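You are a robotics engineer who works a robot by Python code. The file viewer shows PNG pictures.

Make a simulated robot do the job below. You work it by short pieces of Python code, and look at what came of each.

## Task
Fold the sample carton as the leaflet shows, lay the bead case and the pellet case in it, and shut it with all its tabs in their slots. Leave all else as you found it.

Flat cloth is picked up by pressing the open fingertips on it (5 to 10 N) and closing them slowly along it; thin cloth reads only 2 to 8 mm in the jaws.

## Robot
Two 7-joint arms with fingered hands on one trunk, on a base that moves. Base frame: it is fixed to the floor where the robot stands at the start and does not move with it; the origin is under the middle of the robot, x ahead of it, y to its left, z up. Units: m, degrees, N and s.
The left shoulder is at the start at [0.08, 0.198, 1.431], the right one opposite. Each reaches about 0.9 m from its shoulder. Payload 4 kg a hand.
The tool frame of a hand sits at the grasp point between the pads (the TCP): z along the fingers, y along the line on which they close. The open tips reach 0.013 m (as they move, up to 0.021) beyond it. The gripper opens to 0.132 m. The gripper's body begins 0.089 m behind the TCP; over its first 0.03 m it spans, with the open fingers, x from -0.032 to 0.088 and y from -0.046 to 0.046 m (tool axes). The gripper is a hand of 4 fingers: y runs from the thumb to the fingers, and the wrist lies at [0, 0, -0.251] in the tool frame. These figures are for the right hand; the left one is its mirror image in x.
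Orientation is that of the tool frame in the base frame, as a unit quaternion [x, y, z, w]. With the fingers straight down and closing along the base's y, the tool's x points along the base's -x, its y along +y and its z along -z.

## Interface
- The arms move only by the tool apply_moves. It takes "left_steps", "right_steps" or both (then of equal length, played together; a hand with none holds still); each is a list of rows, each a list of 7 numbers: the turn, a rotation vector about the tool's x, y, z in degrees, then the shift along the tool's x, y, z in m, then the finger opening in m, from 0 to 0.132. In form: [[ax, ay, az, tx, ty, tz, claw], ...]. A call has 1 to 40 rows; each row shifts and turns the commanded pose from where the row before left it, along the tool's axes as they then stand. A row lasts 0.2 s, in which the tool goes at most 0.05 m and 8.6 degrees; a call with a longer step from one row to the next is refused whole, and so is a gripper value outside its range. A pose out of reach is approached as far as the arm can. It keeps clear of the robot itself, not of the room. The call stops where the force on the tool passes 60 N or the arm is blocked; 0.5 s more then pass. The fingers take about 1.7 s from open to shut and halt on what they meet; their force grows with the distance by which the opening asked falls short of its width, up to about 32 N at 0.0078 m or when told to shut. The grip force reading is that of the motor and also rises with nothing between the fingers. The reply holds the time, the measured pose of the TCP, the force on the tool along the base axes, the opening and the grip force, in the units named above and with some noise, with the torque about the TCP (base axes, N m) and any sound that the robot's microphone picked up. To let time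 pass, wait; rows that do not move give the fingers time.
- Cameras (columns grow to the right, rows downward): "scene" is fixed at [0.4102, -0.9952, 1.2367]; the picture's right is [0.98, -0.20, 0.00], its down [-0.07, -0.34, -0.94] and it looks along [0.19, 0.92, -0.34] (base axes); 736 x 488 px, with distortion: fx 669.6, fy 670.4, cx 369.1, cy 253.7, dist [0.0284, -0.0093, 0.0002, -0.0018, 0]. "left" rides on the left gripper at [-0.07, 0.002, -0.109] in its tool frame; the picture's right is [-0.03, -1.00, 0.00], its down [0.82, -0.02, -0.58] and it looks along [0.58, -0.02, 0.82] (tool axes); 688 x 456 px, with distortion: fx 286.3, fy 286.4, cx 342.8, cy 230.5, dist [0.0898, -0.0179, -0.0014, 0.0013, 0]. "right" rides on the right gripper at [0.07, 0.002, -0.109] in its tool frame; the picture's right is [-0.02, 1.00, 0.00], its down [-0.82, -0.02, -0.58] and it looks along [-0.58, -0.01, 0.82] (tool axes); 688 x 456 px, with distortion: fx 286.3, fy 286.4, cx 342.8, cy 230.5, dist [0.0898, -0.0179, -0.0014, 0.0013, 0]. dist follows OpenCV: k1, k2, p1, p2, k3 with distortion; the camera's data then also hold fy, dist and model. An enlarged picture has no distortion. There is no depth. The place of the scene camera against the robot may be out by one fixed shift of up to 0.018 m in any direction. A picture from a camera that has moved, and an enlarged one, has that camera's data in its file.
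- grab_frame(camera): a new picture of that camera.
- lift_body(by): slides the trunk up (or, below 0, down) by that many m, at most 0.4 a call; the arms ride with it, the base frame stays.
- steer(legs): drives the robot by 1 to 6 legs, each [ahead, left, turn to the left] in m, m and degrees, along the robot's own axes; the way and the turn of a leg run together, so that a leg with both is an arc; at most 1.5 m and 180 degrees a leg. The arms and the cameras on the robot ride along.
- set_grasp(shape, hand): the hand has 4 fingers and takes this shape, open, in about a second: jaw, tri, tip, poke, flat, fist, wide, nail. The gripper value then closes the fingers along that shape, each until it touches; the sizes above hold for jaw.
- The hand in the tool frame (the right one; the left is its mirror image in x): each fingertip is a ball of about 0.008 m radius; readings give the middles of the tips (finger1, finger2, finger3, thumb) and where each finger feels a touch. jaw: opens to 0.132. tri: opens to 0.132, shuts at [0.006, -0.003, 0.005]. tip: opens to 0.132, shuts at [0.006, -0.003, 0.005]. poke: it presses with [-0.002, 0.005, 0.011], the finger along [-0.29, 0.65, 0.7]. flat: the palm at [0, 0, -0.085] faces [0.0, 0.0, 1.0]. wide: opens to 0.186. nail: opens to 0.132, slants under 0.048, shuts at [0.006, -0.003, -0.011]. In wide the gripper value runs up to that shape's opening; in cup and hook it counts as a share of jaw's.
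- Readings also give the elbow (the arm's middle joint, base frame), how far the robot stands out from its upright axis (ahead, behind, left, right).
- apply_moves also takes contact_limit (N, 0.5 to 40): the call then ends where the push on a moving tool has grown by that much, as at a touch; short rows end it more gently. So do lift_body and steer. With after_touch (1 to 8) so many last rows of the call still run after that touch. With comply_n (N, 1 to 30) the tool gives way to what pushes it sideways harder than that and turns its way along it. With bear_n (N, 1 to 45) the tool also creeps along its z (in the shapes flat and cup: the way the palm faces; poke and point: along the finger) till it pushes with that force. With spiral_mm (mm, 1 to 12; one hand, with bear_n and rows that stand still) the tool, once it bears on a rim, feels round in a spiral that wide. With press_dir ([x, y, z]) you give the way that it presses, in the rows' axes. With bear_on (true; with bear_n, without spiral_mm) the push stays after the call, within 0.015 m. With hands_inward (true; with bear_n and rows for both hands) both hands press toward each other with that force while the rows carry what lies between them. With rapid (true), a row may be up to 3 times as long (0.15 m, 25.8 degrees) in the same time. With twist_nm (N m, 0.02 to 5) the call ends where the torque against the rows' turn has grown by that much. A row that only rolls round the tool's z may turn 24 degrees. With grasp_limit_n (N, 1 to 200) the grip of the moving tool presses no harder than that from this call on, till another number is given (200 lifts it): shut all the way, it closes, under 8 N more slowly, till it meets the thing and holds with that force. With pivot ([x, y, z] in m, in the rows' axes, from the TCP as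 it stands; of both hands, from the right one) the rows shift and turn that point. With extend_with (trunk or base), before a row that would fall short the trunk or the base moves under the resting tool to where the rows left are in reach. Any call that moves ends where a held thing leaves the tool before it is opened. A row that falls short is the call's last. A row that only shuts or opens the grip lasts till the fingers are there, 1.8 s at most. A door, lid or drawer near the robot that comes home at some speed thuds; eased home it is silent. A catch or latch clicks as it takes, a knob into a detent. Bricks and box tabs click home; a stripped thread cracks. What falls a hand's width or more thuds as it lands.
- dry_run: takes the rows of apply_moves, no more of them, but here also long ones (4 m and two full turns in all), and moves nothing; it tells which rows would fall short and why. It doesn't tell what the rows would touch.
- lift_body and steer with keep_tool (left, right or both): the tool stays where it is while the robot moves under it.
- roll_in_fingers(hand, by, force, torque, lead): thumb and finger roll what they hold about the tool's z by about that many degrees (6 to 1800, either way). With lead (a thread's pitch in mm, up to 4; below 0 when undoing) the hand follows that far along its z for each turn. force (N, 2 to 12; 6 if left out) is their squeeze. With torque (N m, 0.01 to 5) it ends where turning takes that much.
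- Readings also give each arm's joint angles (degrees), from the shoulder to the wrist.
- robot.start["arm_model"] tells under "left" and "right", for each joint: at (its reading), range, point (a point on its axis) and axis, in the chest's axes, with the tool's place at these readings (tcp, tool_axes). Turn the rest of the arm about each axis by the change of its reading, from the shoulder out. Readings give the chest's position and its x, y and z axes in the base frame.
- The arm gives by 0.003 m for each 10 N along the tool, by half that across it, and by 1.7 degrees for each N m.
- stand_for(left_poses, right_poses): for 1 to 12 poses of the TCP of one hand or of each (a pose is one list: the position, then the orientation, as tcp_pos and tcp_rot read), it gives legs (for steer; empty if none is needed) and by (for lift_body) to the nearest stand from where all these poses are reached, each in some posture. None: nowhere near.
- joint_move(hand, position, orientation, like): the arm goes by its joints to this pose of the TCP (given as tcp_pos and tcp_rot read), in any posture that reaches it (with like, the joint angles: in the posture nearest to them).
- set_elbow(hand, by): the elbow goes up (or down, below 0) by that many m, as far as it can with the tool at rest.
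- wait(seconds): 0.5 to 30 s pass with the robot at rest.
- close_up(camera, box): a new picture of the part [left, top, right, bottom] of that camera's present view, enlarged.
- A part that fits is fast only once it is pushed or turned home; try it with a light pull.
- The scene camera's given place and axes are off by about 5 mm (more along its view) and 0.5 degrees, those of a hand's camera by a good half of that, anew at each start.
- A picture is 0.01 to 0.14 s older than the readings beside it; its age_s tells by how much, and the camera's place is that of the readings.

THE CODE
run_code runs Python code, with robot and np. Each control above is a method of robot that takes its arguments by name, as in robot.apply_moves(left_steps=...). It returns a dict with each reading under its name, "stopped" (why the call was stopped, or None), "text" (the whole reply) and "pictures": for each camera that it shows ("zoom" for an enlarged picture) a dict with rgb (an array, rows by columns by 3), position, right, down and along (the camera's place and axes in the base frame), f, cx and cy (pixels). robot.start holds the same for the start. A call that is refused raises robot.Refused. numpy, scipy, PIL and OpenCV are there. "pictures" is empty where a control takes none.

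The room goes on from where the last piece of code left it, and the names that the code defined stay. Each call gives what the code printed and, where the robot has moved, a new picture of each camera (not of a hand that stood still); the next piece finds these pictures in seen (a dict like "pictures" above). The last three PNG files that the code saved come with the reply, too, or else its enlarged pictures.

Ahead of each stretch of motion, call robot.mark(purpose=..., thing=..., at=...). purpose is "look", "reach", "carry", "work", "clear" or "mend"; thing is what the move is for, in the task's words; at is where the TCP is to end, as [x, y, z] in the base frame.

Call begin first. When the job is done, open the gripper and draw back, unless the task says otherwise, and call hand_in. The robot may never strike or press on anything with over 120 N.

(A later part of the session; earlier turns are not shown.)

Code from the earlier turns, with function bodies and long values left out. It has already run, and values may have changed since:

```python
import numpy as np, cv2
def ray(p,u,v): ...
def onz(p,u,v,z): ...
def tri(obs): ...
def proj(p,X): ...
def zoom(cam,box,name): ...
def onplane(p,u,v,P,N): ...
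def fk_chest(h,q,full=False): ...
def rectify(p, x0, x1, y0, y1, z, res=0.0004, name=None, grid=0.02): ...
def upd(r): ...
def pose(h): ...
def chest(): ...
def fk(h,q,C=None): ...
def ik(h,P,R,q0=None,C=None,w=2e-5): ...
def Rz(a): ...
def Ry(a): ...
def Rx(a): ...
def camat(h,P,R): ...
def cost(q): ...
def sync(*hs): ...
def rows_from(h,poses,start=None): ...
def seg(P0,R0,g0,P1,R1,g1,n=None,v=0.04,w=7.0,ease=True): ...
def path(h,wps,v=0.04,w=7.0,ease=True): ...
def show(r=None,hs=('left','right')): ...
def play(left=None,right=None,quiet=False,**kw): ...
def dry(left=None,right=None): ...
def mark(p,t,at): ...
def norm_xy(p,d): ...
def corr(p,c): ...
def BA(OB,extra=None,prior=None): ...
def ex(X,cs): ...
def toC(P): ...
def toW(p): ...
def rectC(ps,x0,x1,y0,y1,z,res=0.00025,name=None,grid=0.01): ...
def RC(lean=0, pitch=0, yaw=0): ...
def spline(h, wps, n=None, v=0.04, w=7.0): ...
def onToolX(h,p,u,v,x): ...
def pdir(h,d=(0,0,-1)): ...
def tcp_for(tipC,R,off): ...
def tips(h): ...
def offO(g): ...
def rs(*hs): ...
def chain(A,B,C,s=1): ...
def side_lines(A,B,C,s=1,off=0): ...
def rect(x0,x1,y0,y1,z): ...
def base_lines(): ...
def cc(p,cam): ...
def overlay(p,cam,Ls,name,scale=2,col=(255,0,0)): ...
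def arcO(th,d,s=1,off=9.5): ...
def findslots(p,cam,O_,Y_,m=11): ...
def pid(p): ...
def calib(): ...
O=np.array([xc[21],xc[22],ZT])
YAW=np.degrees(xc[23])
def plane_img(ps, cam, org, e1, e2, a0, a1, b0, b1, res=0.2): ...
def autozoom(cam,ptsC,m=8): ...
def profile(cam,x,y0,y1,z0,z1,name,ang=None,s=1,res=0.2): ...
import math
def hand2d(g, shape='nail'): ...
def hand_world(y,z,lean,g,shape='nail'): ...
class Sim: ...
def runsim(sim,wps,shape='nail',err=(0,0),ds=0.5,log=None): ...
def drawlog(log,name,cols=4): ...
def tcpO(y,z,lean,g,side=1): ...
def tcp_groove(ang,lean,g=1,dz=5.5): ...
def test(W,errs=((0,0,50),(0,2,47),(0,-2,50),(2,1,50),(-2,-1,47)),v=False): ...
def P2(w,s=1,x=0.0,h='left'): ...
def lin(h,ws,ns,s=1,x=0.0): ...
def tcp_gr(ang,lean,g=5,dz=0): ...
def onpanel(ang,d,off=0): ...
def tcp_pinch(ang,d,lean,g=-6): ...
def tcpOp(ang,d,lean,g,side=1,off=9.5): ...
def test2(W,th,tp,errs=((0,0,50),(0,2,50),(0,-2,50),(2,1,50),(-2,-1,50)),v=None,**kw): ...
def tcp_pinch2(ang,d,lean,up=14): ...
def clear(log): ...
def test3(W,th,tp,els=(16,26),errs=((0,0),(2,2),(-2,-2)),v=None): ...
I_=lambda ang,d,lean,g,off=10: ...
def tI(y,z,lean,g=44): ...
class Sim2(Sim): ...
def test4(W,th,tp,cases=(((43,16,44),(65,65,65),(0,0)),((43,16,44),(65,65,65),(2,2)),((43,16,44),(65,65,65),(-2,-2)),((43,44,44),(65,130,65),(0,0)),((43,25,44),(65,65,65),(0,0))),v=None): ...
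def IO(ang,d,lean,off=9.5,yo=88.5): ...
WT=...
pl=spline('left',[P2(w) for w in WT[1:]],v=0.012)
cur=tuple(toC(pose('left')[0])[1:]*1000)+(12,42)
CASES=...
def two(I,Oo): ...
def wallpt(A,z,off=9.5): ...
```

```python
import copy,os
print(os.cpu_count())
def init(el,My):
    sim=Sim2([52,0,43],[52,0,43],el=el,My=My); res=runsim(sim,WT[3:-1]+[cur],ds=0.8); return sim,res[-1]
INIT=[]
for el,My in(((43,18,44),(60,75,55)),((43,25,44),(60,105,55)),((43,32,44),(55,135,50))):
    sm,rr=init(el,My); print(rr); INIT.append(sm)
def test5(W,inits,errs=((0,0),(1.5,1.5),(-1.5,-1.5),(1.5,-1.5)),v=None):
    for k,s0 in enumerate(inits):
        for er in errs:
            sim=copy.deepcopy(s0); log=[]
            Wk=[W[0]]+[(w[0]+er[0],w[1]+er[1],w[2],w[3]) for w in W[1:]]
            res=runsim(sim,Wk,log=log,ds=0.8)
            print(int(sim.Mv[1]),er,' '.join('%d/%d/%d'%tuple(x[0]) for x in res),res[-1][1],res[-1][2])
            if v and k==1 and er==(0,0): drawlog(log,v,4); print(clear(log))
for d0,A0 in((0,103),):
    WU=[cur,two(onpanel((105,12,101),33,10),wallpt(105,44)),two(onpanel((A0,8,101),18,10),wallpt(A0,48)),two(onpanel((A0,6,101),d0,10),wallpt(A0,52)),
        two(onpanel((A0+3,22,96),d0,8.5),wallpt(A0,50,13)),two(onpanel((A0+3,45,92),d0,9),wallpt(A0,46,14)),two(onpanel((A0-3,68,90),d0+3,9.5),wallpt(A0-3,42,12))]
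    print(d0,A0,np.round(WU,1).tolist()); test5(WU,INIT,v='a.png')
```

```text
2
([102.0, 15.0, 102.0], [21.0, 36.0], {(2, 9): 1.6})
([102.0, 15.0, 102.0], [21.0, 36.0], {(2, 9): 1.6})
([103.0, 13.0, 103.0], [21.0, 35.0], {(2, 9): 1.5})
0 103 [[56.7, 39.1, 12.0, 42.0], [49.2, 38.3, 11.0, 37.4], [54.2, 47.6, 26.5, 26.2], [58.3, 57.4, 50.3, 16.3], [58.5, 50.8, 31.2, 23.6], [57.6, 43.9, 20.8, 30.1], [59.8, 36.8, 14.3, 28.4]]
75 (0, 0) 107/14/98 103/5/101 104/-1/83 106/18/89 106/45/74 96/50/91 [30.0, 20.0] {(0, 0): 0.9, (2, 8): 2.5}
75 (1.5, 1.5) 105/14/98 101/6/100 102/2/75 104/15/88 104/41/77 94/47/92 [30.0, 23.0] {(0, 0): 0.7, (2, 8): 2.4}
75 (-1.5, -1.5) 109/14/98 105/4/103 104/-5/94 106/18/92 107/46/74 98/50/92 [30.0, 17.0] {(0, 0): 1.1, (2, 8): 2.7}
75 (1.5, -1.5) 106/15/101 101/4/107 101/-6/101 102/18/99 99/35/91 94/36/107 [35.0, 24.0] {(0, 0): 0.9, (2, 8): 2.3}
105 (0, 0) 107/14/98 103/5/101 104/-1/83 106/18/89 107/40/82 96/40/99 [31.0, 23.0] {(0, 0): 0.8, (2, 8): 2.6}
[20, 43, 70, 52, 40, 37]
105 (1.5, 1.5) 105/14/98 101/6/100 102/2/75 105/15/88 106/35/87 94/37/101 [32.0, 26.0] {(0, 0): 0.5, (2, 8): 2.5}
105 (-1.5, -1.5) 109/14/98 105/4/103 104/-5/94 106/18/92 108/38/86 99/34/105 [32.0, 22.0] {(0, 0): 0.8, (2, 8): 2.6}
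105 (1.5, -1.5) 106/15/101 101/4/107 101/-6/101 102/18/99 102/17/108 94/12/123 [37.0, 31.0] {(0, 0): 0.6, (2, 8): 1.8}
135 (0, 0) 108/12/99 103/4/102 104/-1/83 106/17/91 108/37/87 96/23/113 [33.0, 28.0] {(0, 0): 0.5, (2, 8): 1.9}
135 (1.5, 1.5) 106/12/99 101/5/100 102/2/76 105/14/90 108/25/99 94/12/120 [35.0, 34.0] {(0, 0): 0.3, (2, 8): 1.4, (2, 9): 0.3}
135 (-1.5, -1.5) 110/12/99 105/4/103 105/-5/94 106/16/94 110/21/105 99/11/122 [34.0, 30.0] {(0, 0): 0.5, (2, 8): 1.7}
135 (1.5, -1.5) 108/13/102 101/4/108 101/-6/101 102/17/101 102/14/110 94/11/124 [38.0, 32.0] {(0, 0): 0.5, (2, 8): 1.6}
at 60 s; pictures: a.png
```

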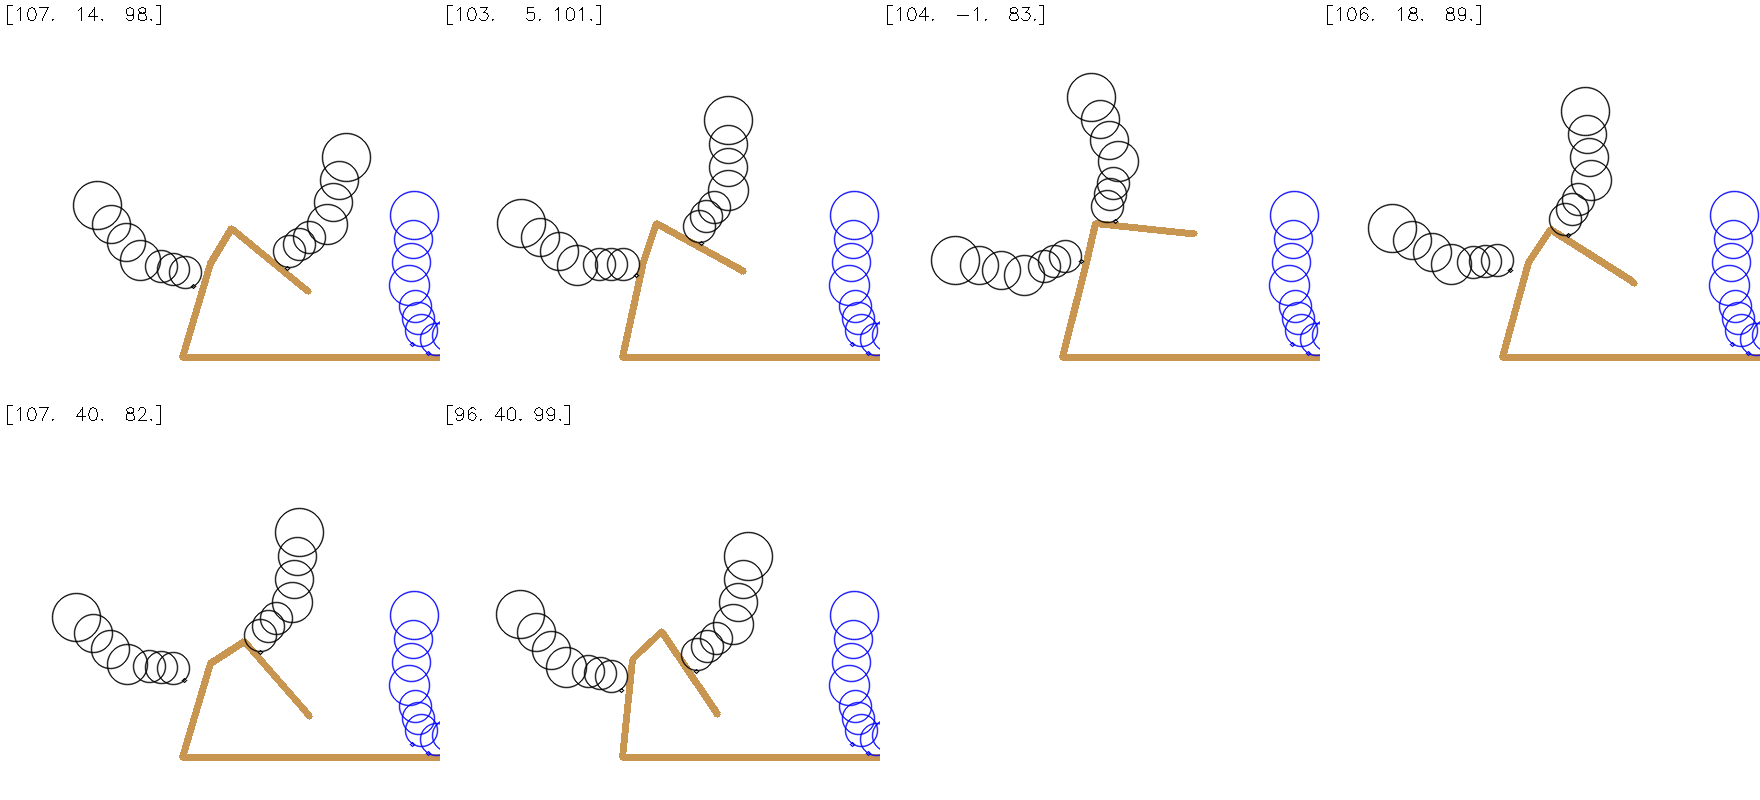

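```python
def strippt(A,B,d,off=9.5):
    c=chain(A,B,0); ph=math.radians(A+B); e=np.array([math.cos(ph),math.sin(ph)]); return c[1]+d*e+off*np.array([e[1],-e[0]])
A0=103
WU=[cur,two(onpanel((105,12,101),33,10),wallpt(105,45)),two(onpanel((A0,8,101),17,10),wallpt(A0,51)),two(onpanel((A0,8,98),-1,9.5),strippt(A0,8,9)),
    two(onpanel((A0+3,24,94),-1,8.5),strippt(A0+2,15,3,12)),two(onpanel((A0+3,52,88),-1,8.5),wallpt(A0,47,14))]
print(np.round(WU,1).tolist()); test5(WU,INIT,v='a.png')
```

```text
[[56.7, 39.1, 12.0, 42.0], [49.2, 38.8, 10.0, 36.9], [54.7, 49.2, 24.3, 23.8], [57.8, 60.9, 43.4, 6.8], [56.6, 54.2, 25.6, 14.8], [58.0, 43.2, 17.3, 29.3]]
75 (0, 0) 107/14/98 103/5/101 105/3/79 105/24/83 106/54/67 [13.0, 18.0] {(2, 8): 3.4, (2, 9): 0.5}
75 (1.5, 1.5) 105/14/98 101/5/100 103/5/72 108/12/75 105/53/67 [13.0, 21.0] {(2, 8): 3.1, (2, 9): 0.9}
75 (-1.5, -1.5) 109/14/98 105/4/103 105/2/90 106/22/90 106/52/72 [14.0, 18.0] {(2, 8): 3.6}
75 (1.5, -1.5) 106/15/101 101/4/108 102/-1/100 103/22/99 95/36/91 [25.0, 31.0] {(0, 0): 0.2, (2, 8): 1.5, (2, 9): 0.2}
105 (0, 0) 107/14/98 103/5/101 105/3/79 106/20/87 107/54/68 [13.0, 17.0] {(1, 8): 0.4, (2, 8): 4.7, (2, 9): 1.1}
[19, 43, 68, 50, 38]
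105 (1.5, 1.5) 105/14/99 101/5/100 103/5/72 108/12/75 106/51/70 [13.0, 20.0] {(2, 8): 4.7, (2, 9): 1.7}
105 (-1.5, -1.5) 109/14/98 105/4/103 105/2/90 106/20/92 107/51/75 [16.0, 16.0] {(2, 8): 5.6, (2, 9): 0.3}
105 (1.5, -1.5) 106/15/101 101/4/108 102/-1/100 103/20/100 98/15/110 [28.0, 34.0] {(2, 8): 1.7, (2, 9): 0.5}
135 (0, 0) 108/12/99 103/4/102 105/3/80 107/19/89 107/53/70 [14.0, 17.0] {(1, 8): 1.4, (2, 8): 5.7, (2, 9): 1.6}
135 (1.5, 1.5) 106/13/100 101/5/100 103/4/73 106/15/88 106/47/71 [12.0, 22.0] {(1, 8): 1.9, (2, 8): 7.7, (2, 9): 4.8}
135 (-1.5, -1.5) 110/12/99 105/4/104 105/1/91 107/19/94 107/15/110 [23.0, 26.0] {(2, 8): 3.1}
135 (1.5, -1.5) 107/13/102 101/3/108 102/-1/101 103/20/101 98/13/112 [28.0, 34.0] {(2, 8): 1.6, (2, 9): 0.3}
at 60 s; pictures: a.png
```

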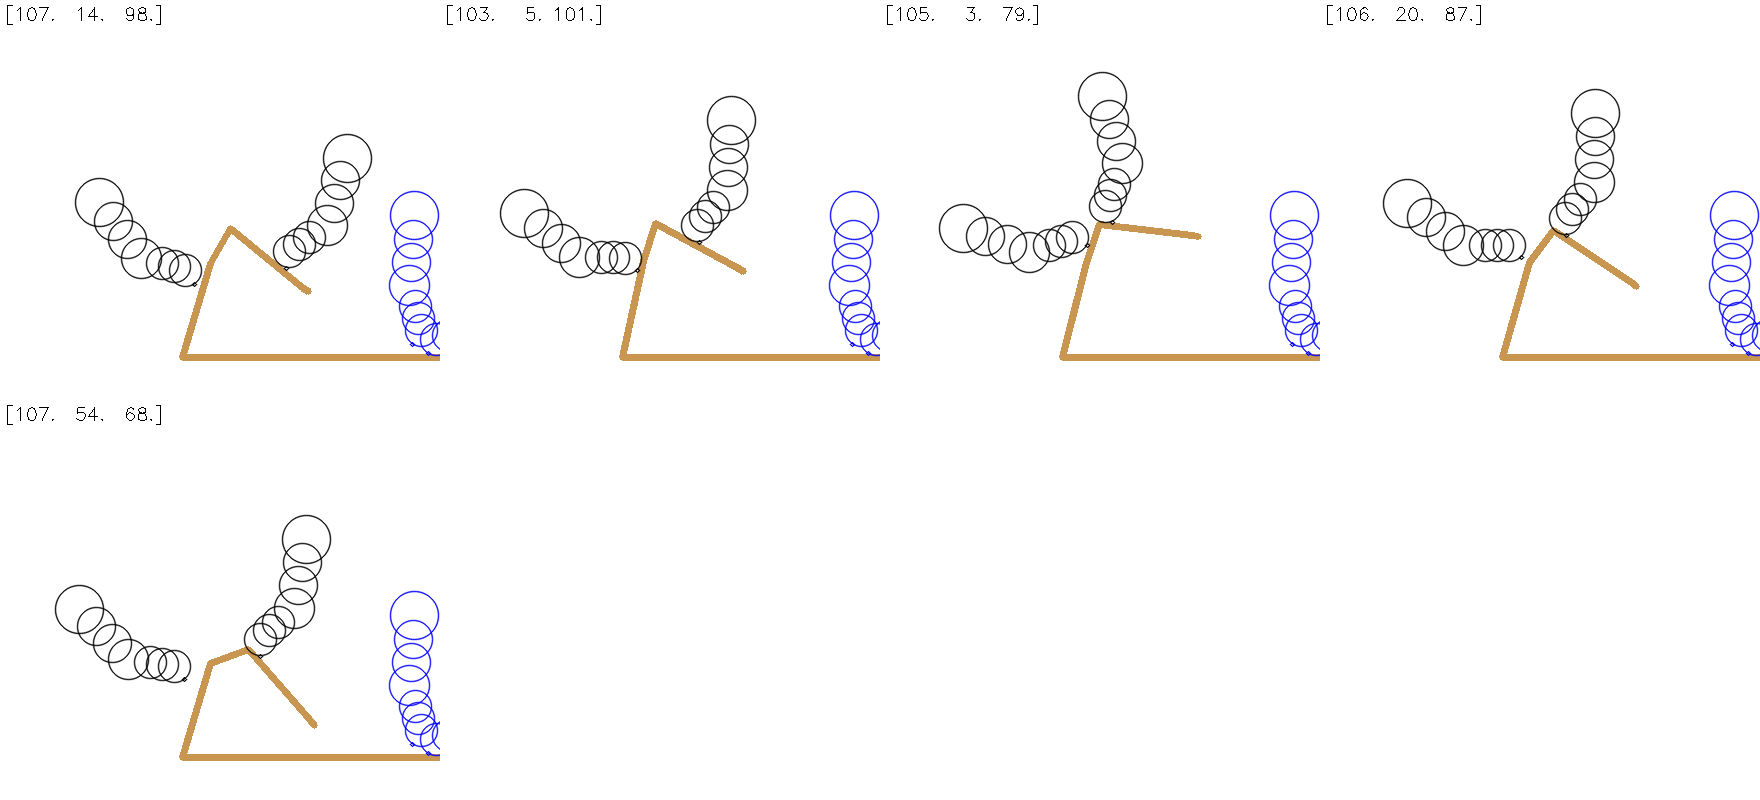

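```python
WU=[cur,two(onpanel((105,12,101),33,10),wallpt(105,45)),two(onpanel((A0,8,101),17,10),wallpt(A0,51)),two(onpanel((A0,8,98),-1,9.7),strippt(A0,8,5.5,10))]
print(np.round(WU,1).tolist())
rs('left'); pl=lin('left',WU[1:],[2,4,5]); dry(left=pl)
mark('work','sample carton (fold the left top strip)',pl[-1][0])
r=play(left=pl+[pl[-1]]*2); print(tips('left'))
profile('left',56,130,-10,-10,110,'a.png',(104,4,80))
```

```text
[[56.7, 39.1, 12.0, 42.0], [49.2, 38.8, 10.0, 36.9], [54.7, 49.2, 24.3, 23.8], [58.3, 59.8, 45.9, 10.4]]
every row is in reach
left fingertips at the last pose, as now bent (base frame): [[0.571, 0.156, 0.948], [0.607, 0.158, 0.948], [0.604, 0.199, 0.906], [0.568, 0.197, 0.906]]
t 63.3 stopped: None
left [0.588  0.1702 0.9222] err [1.7 1.1 2.4] [ 0.1 -0.6  0.2] F [-0.2, 0.5, 4.2] T [0.03, -0.01, 0.01] w 0.0135 gf 4.8 q [22.6, -0.5, 19.7, 74.8, 95.0, -134.2, -50.8]
  > left_mean force: [0.21, 0.12, 3.17]
  > left_touch: [[-0.0211, 0.0089, -0.0051], [0.0164, 0.0078, -0.0052], -, [-0.0215, -0.0077, -0.0048]]
  > right_mean force: [-0.75, 0.26, 8.69]
  > right_still pressing with: 9
  > left joints allow a turn about the tool's z of: [120.0, -250.0]
[[-16.1337  58.006   81.2769]
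 [ 19.561   58.9102  81.6867]
 [ 19.6705  76.6241  64.1806]
 [-16.6979  77.157   60.5613]]
at 63 s; pictures: scene, left, a.png
```

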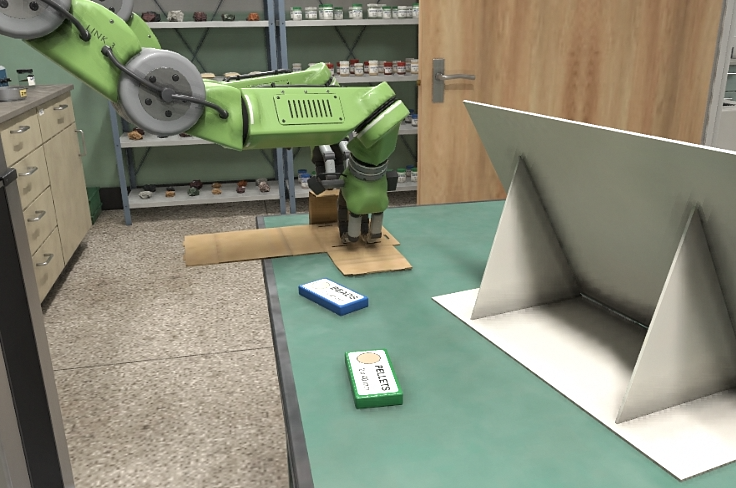

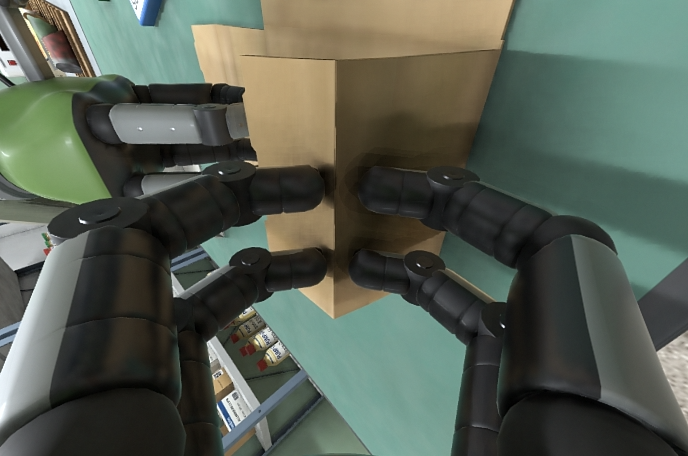

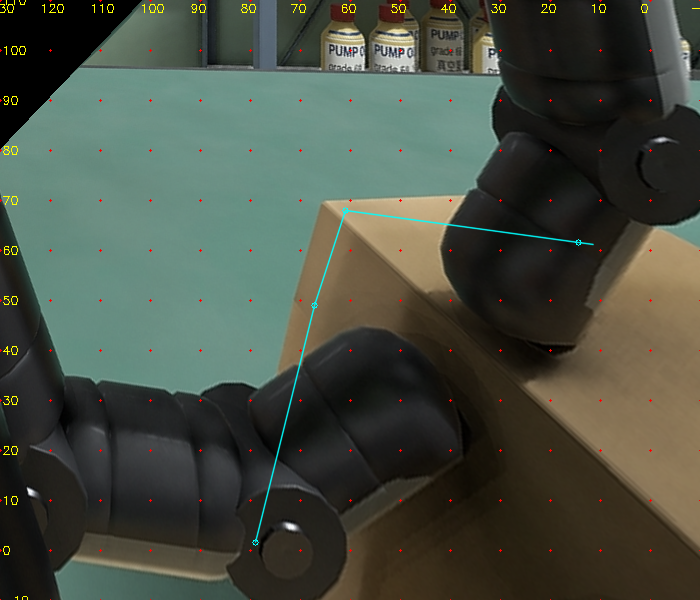

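```python
WV=[two(onpanel((A0+3,24,94),-1.5,9),strippt(A0+2,15,3,12)),two(onpanel((A0+2,55,88),-1.5,9),wallpt(A0,47,14))]
print(np.round(WV,1).tolist())
rs('left'); pl=lin('left',WV,[4,4])
r=play(left=pl+[pl[-1]]*3); print(tips('left'))
profile('left',56,130,-10,-10,110,'a.png',(105,55,70))
z=zoom('scene',[275,160,405,260],'c.png')
```

```text
[[56.4, 54.6, 26.8, 15.1], [58.0, 43.2, 17.3, 29.2]]
t 66.0 stopped: None
left [0.5891 0.1658 0.9046] err [ 2.8 -3.1  1.4] [-0.3 -0.5  0.1] F [0.5, -6.4, 9.7] T [-0.08, 0.01, 0.04] w 0.0303 gf 0.1 q [6.7, -5.0, 22.4, 86.1, 64.9, -129.7, -42.0]
  > left_mean force: [0.87, -7.22, 10.04]
  > left_touch: [[-0.0186, 0.0174, -0.004], [0.0179, 0.0179, -0.0048], -, -]
  > right_mean force: [-1.09, 1.7, 9.64]
  > right_still pressing with: 9
  > left joints allow a turn about the tool's z of: [130.0, -230.0]
[[-15.1335  36.593   61.7592]
 [ 20.8564  36.1479  63.3565]
 [ 20.7725  79.1755  48.8506]
 [-14.7197  80.0938  47.422 ]]
at 67 s; pictures: scene, left, a.png, c.png
```

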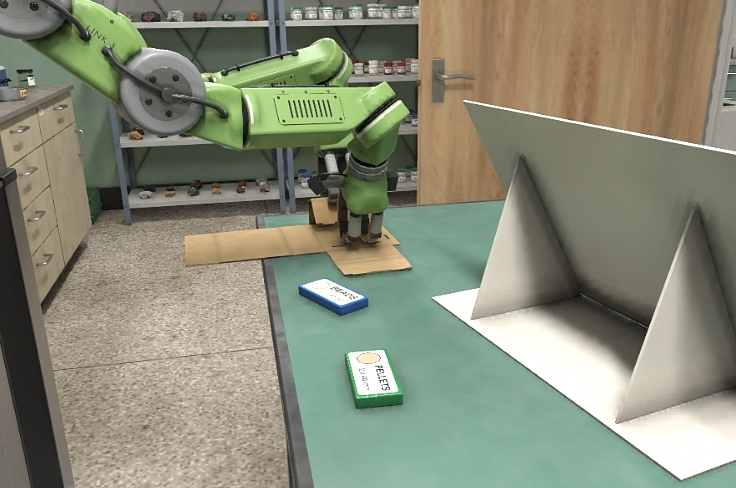

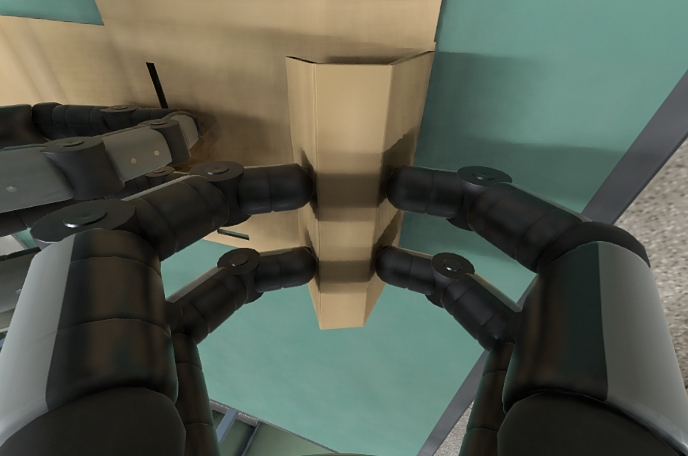

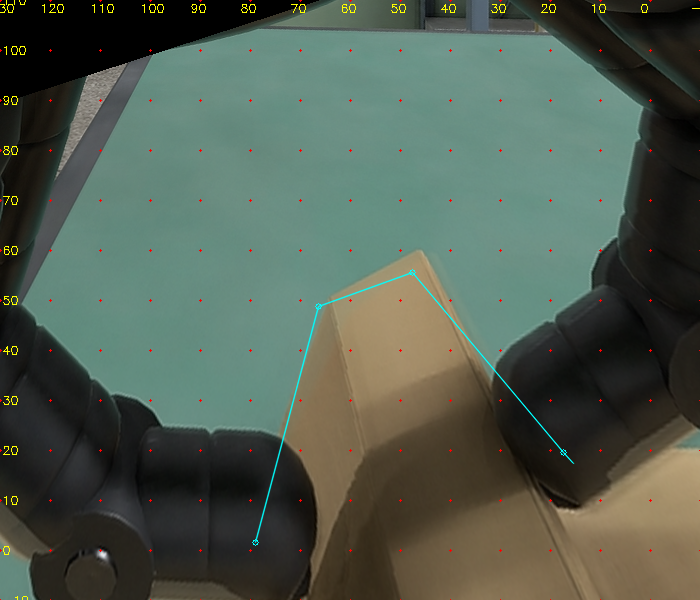

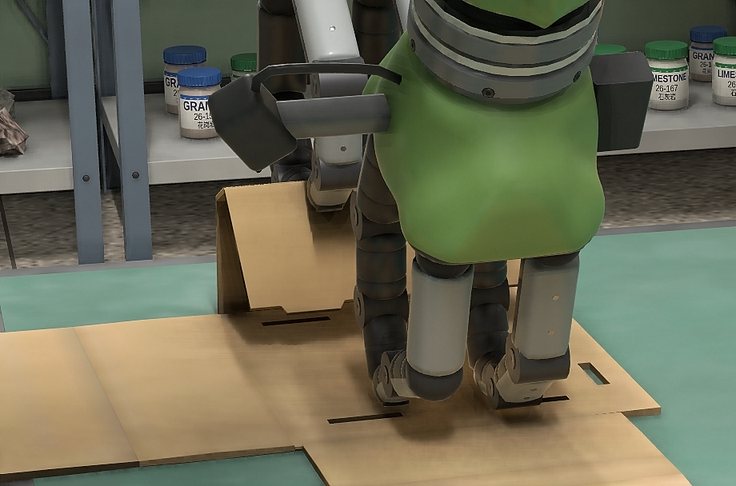

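```python
r=upd(robot.wait(seconds=1.5)); show(r); print(tips('left'))
profile('left',56,130,-10,-10,110,'a.png',(108,44,86))
z=zoom('left',[260,20,460,150],'b.png')
```

```text
t 68.0 stopped: None
left [0.5863 0.168  0.9014] err [-0.  -0.9 -1.8] [ 0.2 -0.2  0.2] F [-0.1, -0.2, 1.0] T [-0.01, 0.0, -0.04] w 0.0293 gf 0.1 q [6.8, -5.1, 22.0, 86.1, 64.1, -129.2, -42.4]
right [0.5967 0.0649 0.875 ] err [ 1.2 -2.2 -3.1] [ 0. -0. -0.] F [-0.7, -0.4, 8.9] T [0.03, 0.09, 0.0] w 0.0001 gf 32.2 q [-18.9, -4.1, 41.4, 49.6, 58.9, -96.4, -50.6]
  > left_mean force: [-0.11, -0.73, 2.03]
  > left_touch: [[-0.0186, 0.0174, -0.0029], [0.0182, 0.0174, -0.0026], -, -]
  > right_mean force: [-1.24, -0.56, 8.81]
  > right_still pressing with: 9
[[-17.6882  38.8093  58.4834]
 [ 18.3084  38.4037  59.9332]
 [ 18.1053  81.5463  45.7739]
 [-17.3936  82.4244  44.4946]]
at 68 s; pictures: scene, a.png, b.png
```

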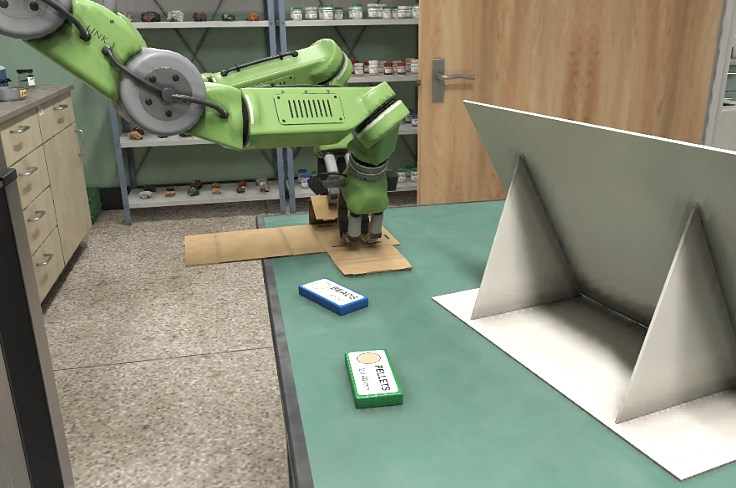

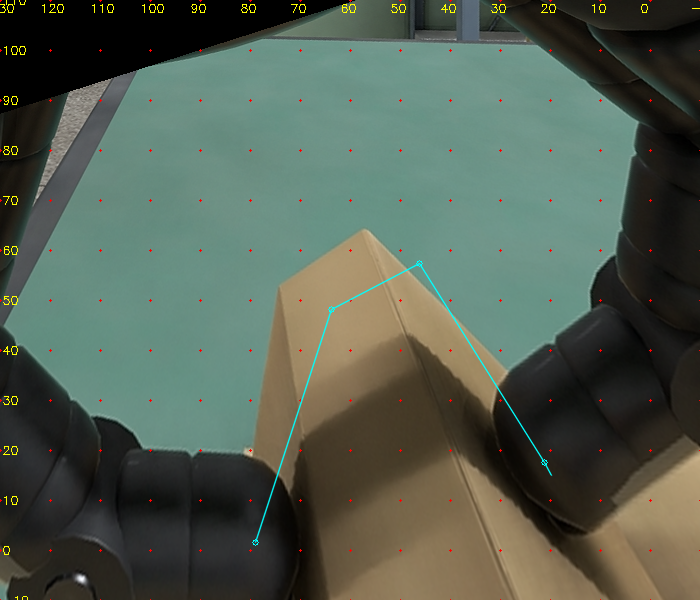

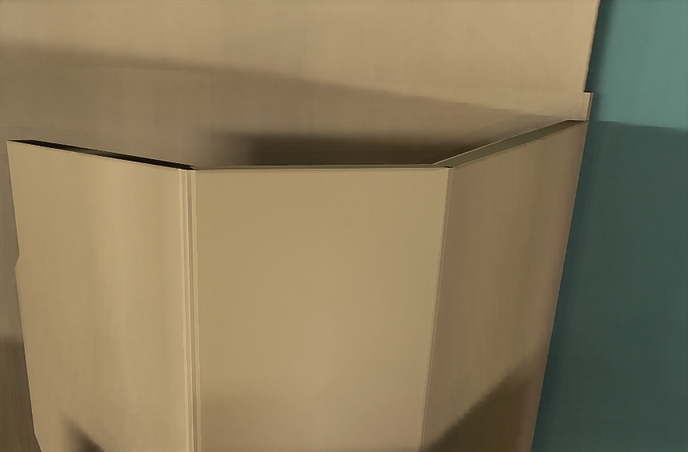

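```python
zs_=zoom('scene',[300,195,420,285],'a.png'); gr=robot.grab_frame(camera='right')['pictures']['right']; gl=robot.grab_frame(camera='left')['pictures']['left']
for cam,p in(('scene',zs_),('right',gr),('left',gl)):
    print(cam,{k:v[1].round(1).tolist() for k,v in findslots(p,cam,O,YAW).items()})
overlay(gr,'right',base_lines()+side_lines(97,48,81),'b.png')
overlay(gl,'left',base_lines()+side_lines(97,48,81),'c.png')
print(tips('right'))
```

```text
scene {'LB': [1.1, -0.8], 'FR': [0.7, -0.8]}
right {'FR': [1.5, -0.1]}
left {'FR': [1.9, 0.9]}
[[-15.0705 -40.4323  13.4592]
 [ 21.3237 -39.7151  14.0895]
 [ 22.1419 -47.0385   9.6108]
 [-15.5955 -49.7359   9.9369]]
at 68 s; pictures: a.png, b.png, c.png
```

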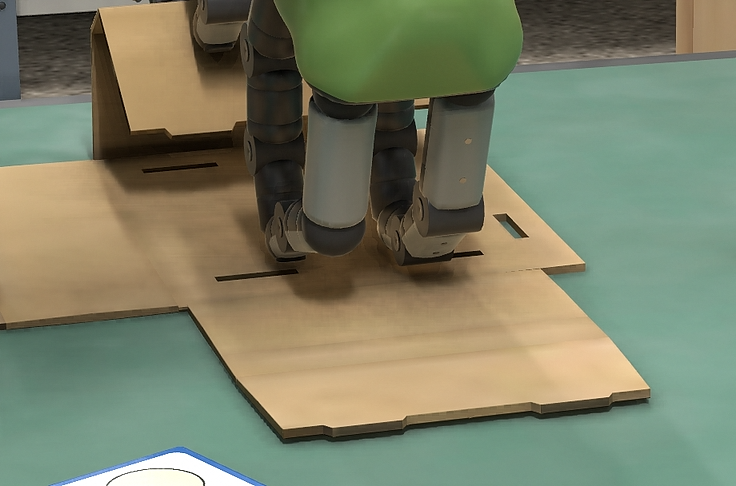

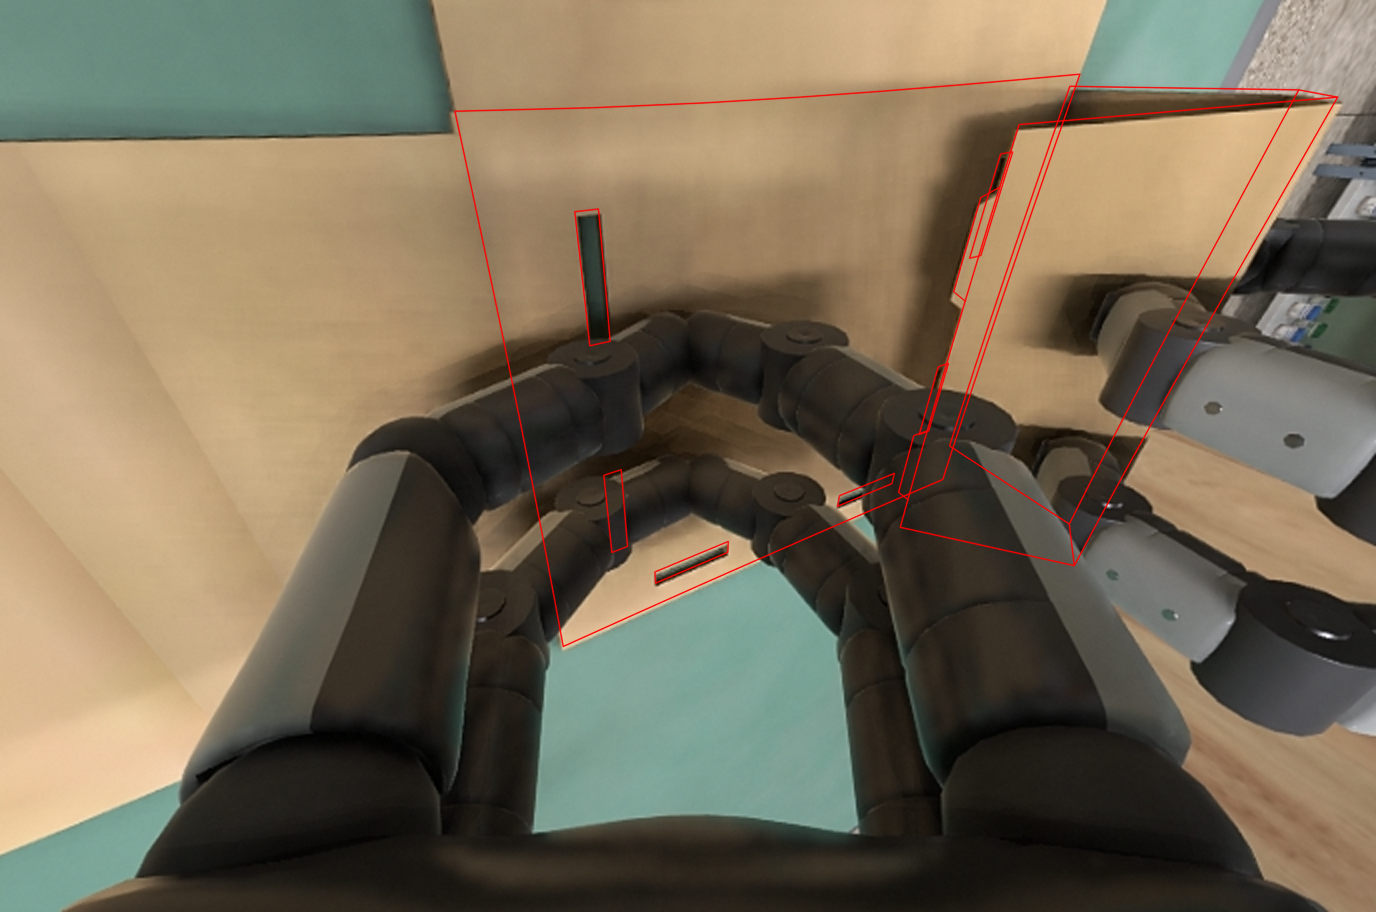

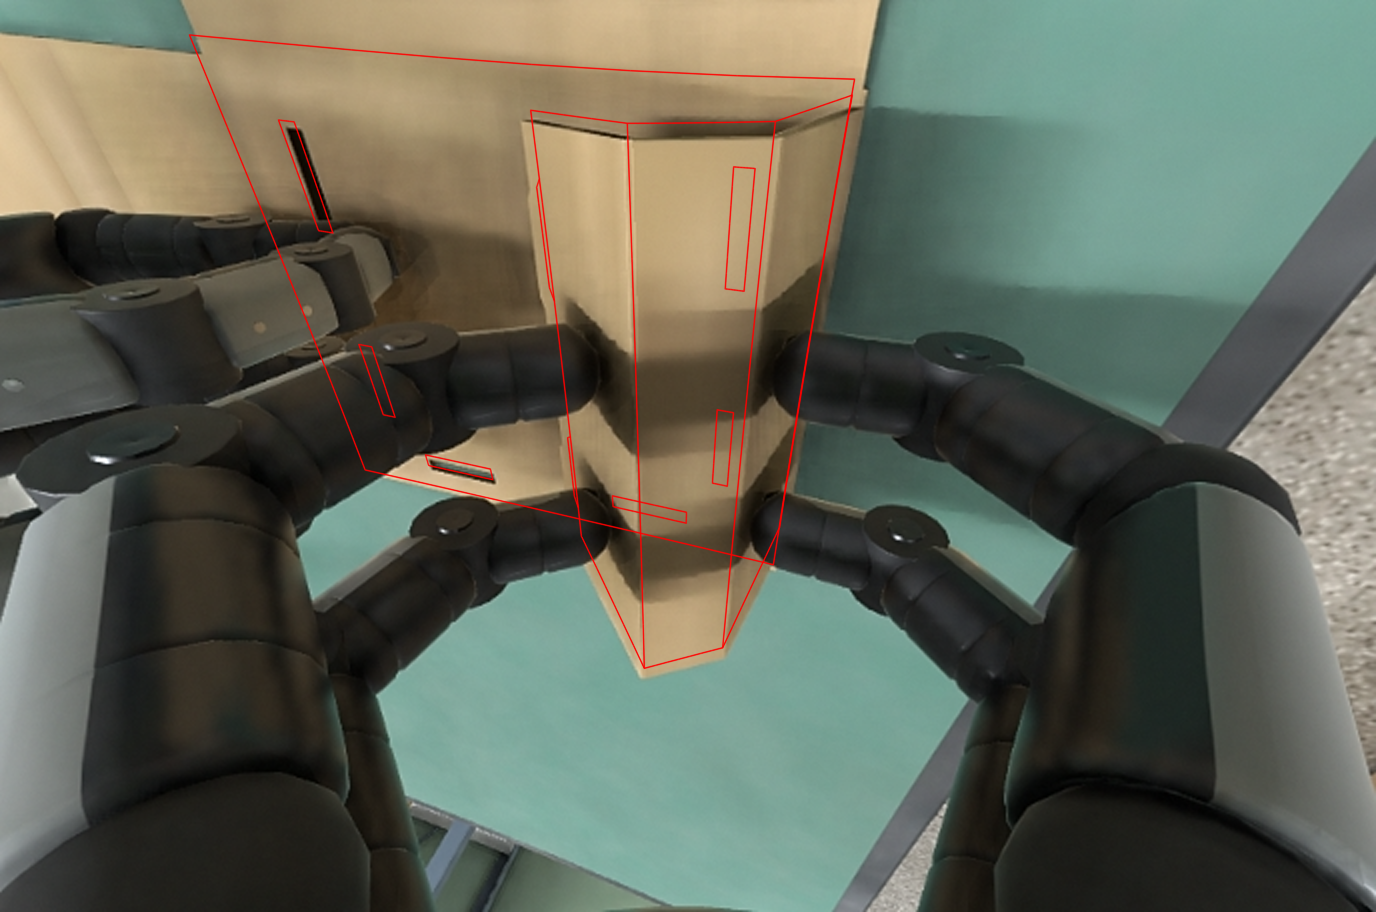

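```python
O=toW([0.0013,0,0])
cur=tuple(toC(pose('left')[0])[1:]*1000)+(17.3,29.3); print(cur)
INIT2=[]
for My,tp in(((55,55,55),(60,5,52)),((55,75,50),(60,5,52)),((55,45,65),(60,5,52))):
    sm=Sim2([97,48,81],tp,el=(45,45,45),My=My)
    c0=hand_world(*cur)
    for i in range(4): sm.step(c0)
    print(np.degrees(sm.th),sm.con); INIT2.append(sm)
WW=[cur,two(onpanel((94,60,80),22,10),wallpt(94,34)),two(onpanel((92,74,82),28,10),wallpt(92,26)),two(onpanel((91,82,88),30,9.5),wallpt(91,22)),two(onpanel((90,85,95),31,9.5),wallpt(90,21)),two(onpanel((90,90,90),33,9),wallpt(90,17.5,9))]
print(np.round(WW,1).tolist()); test5(WW,INIT2,errs=((0,0),(1.5,1.5),(-1.5,-1.5)),v='a.png')
```

```text
(np.float64(57.12592783144349), np.float64(41.39999999999999), 17.3, 29.3)
[98.2609 44.5237 79.6929] {(0, 0): 0.9, (2, 8): 1.6, (2, 9): 0.5}
[98.5518 41.1461 83.7145] {(0, 0): 0.1, (2, 8): 1.7, (2, 9): 0.3}
[97.9524 45.78   77.9755] {(0, 0): 1.9, (2, 8): 1.5, (2, 9): 0.7}
[[57.1, 41.4, 17.3, 29.3], [58.6, 30.0, 14.9, 35.4], [61.3, 18.7, 8.2, 34.0], [65.5, 12.4, 3.6, 28.0], [69.0, 10.1, 0.4, 22.9], [69.0, 6.5, -0.0, 22.0]]
55 (0, 0) 94/57/81 91/70/84 90/84/85 88/85/93 88/84/95 [58.0, 3.0] {(0, 0): 3.7, (2, 8): 2.0, 'b': 0.8}
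55 (1.5, 1.5) 91/56/82 88/70/85 86/84/85 84/88/90 85/92/88 [59.0, 2.0] {(0, 0): 2.2, (2, 8): 1.4}
55 (-1.5, -1.5) 97/58/80 95/71/84 93/80/88 92/81/96 93/80/99 [58.0, 3.0] {(0, 0): 5.1, (2, 8): 2.1, 'b': 0.9}
75 (0, 0) 94/43/96 91/36/115 90/33/129 89/31/137 90/15/117 [37.0, 36.0] {(0, 0): 2.0}
[31, 22, 24, 28, 28]
75 (1.5, 1.5) 91/42/96 88/36/115 86/33/129 85/30/138 86/15/118 [40.0, 39.0] {(0, 0): 1.5}
75 (-1.5, -1.5) 97/43/96 95/36/115 94/33/129 93/31/137 94/26/140 [57.0, 18.0] {(0, 0): 4.2, (2, 8): 1.0}
45 (0, 0) 94/67/70 91/81/72 88/88/78 86/87/89 87/86/92 [57.0, 3.0] {(0, 0): 5.7, (2, 8): 3.6, 'b': 2.6}
45 (1.5, 1.5) 91/66/70 88/81/72 86/92/75 83/91/86 83/90/88 [58.0, 3.0] {(0, 0): 4.9, (2, 8): 3.9, 'b': 2.8}
45 (-1.5, -1.5) 97/67/69 95/81/71 91/84/82 90/83/92 91/82/95 [57.0, 3.0] {(0, 0): 6.9, (2, 8): 3.4, 'b': 2.6}
at 68 s; pictures: a.png
```

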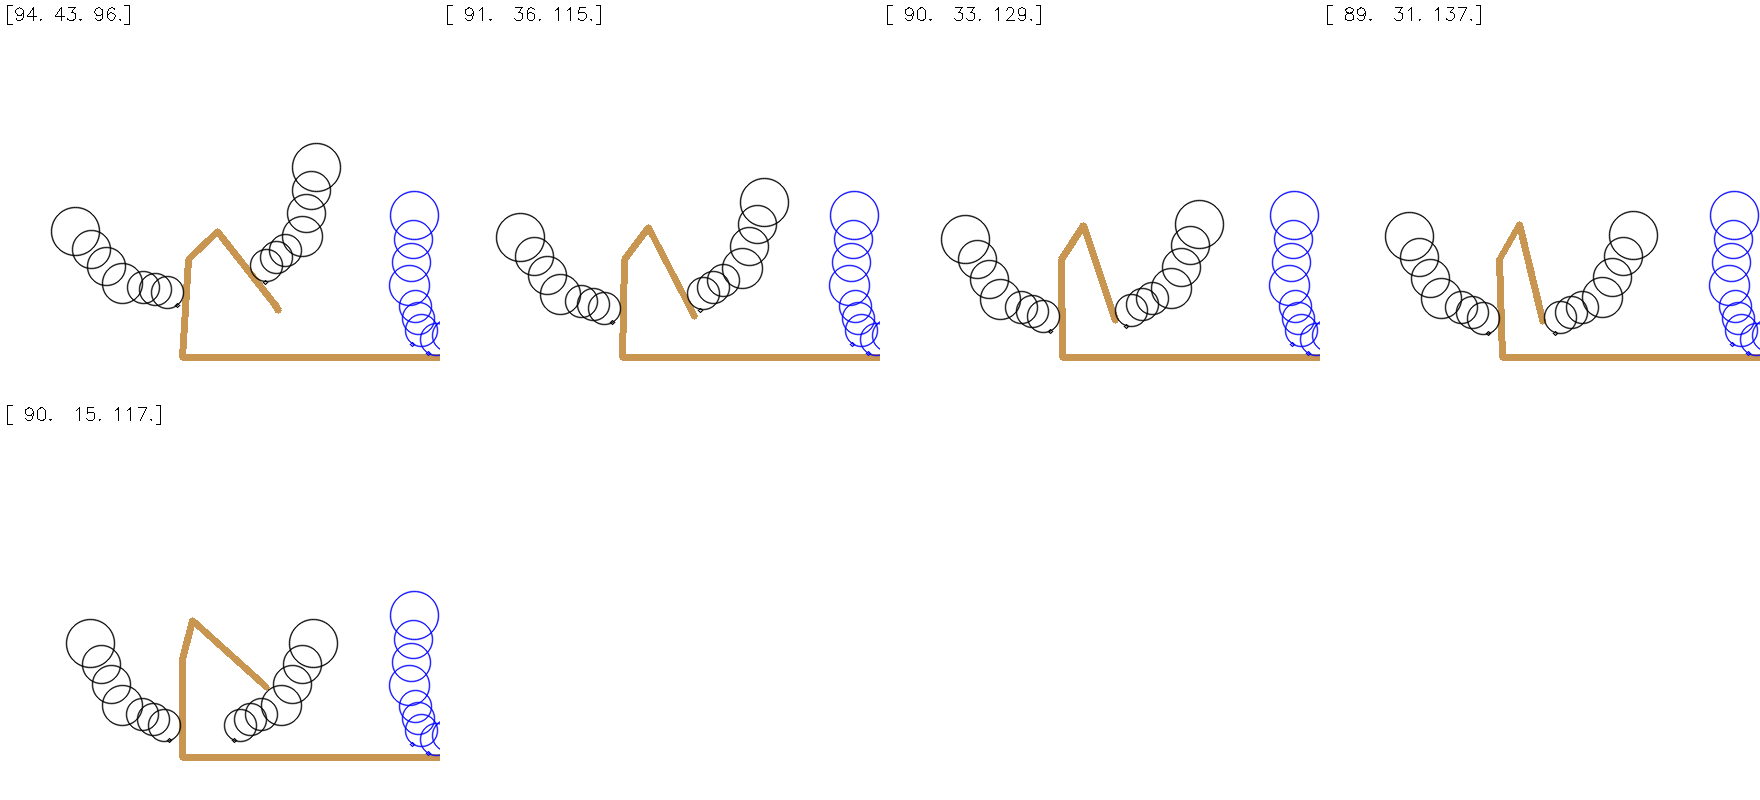

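```python
WW=[cur,two(onpanel((95,60,80),20,10),wallpt(95,37)),two(onpanel((93,75,82),24,10),wallpt(93,29))]
print(np.round(WW,1).tolist())
rs('left'); pl=lin('left',WW[1:],[3,3])
mark('work','sample carton (left tabs into their slots)',pl[-1][0])
r=play(left=pl+[pl[-1]]*2); print(tips('left'))
profile('left',56,130,-10,-10,110,'a.png',(93,75,82))
z=zoom('scene',[290,190,370,250],'b.png')
gr=robot.grab_frame(camera='right')['pictures']['right'];overlay(gr,'right',base_lines()+side_lines(93,75,82),'c.png')
```

```text
[[57.1, 41.4, 17.3, 29.3], [58.7, 31.8, 12.9, 33.7], [61.7, 21.3, 7.7, 32.2]]
t 69.7 stopped: None
left [0.5875 0.1741 0.8809] err [ 0.1  1.4 -0.4] [ 0.  -0.2  0.2] F [0.6, -1.1, 2.5] T [-0.03, -0.03, 0.03] w 0.0333 gf 0.1 q [1.2, -3.9, 19.9, 85.4, 51.9, -125.6, -41.7]
  > left_mean force: [0.22, -0.68, 1.54]
  > left_touch: [[-0.0182, 0.0174, -0.0091], [0.0192, 0.0174, -0.0086], -, [-0.0186, -0.0163, -0.0098]]
  > right_mean force: [-1.15, -0.08, 9.07]
  > right_still pressing with: 9
  > left joints allow a turn about the tool's z of: [130.0, -220.0]
[[-17.9817  40.6033  35.1775]
 [ 18.8184  40.9582  34.9659]
 [ 18.4176  88.4901  27.5327]
 [-17.386   89.0834  28.0235]]
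at 70 s; pictures: scene, left, a.png, b.png, c.png
```

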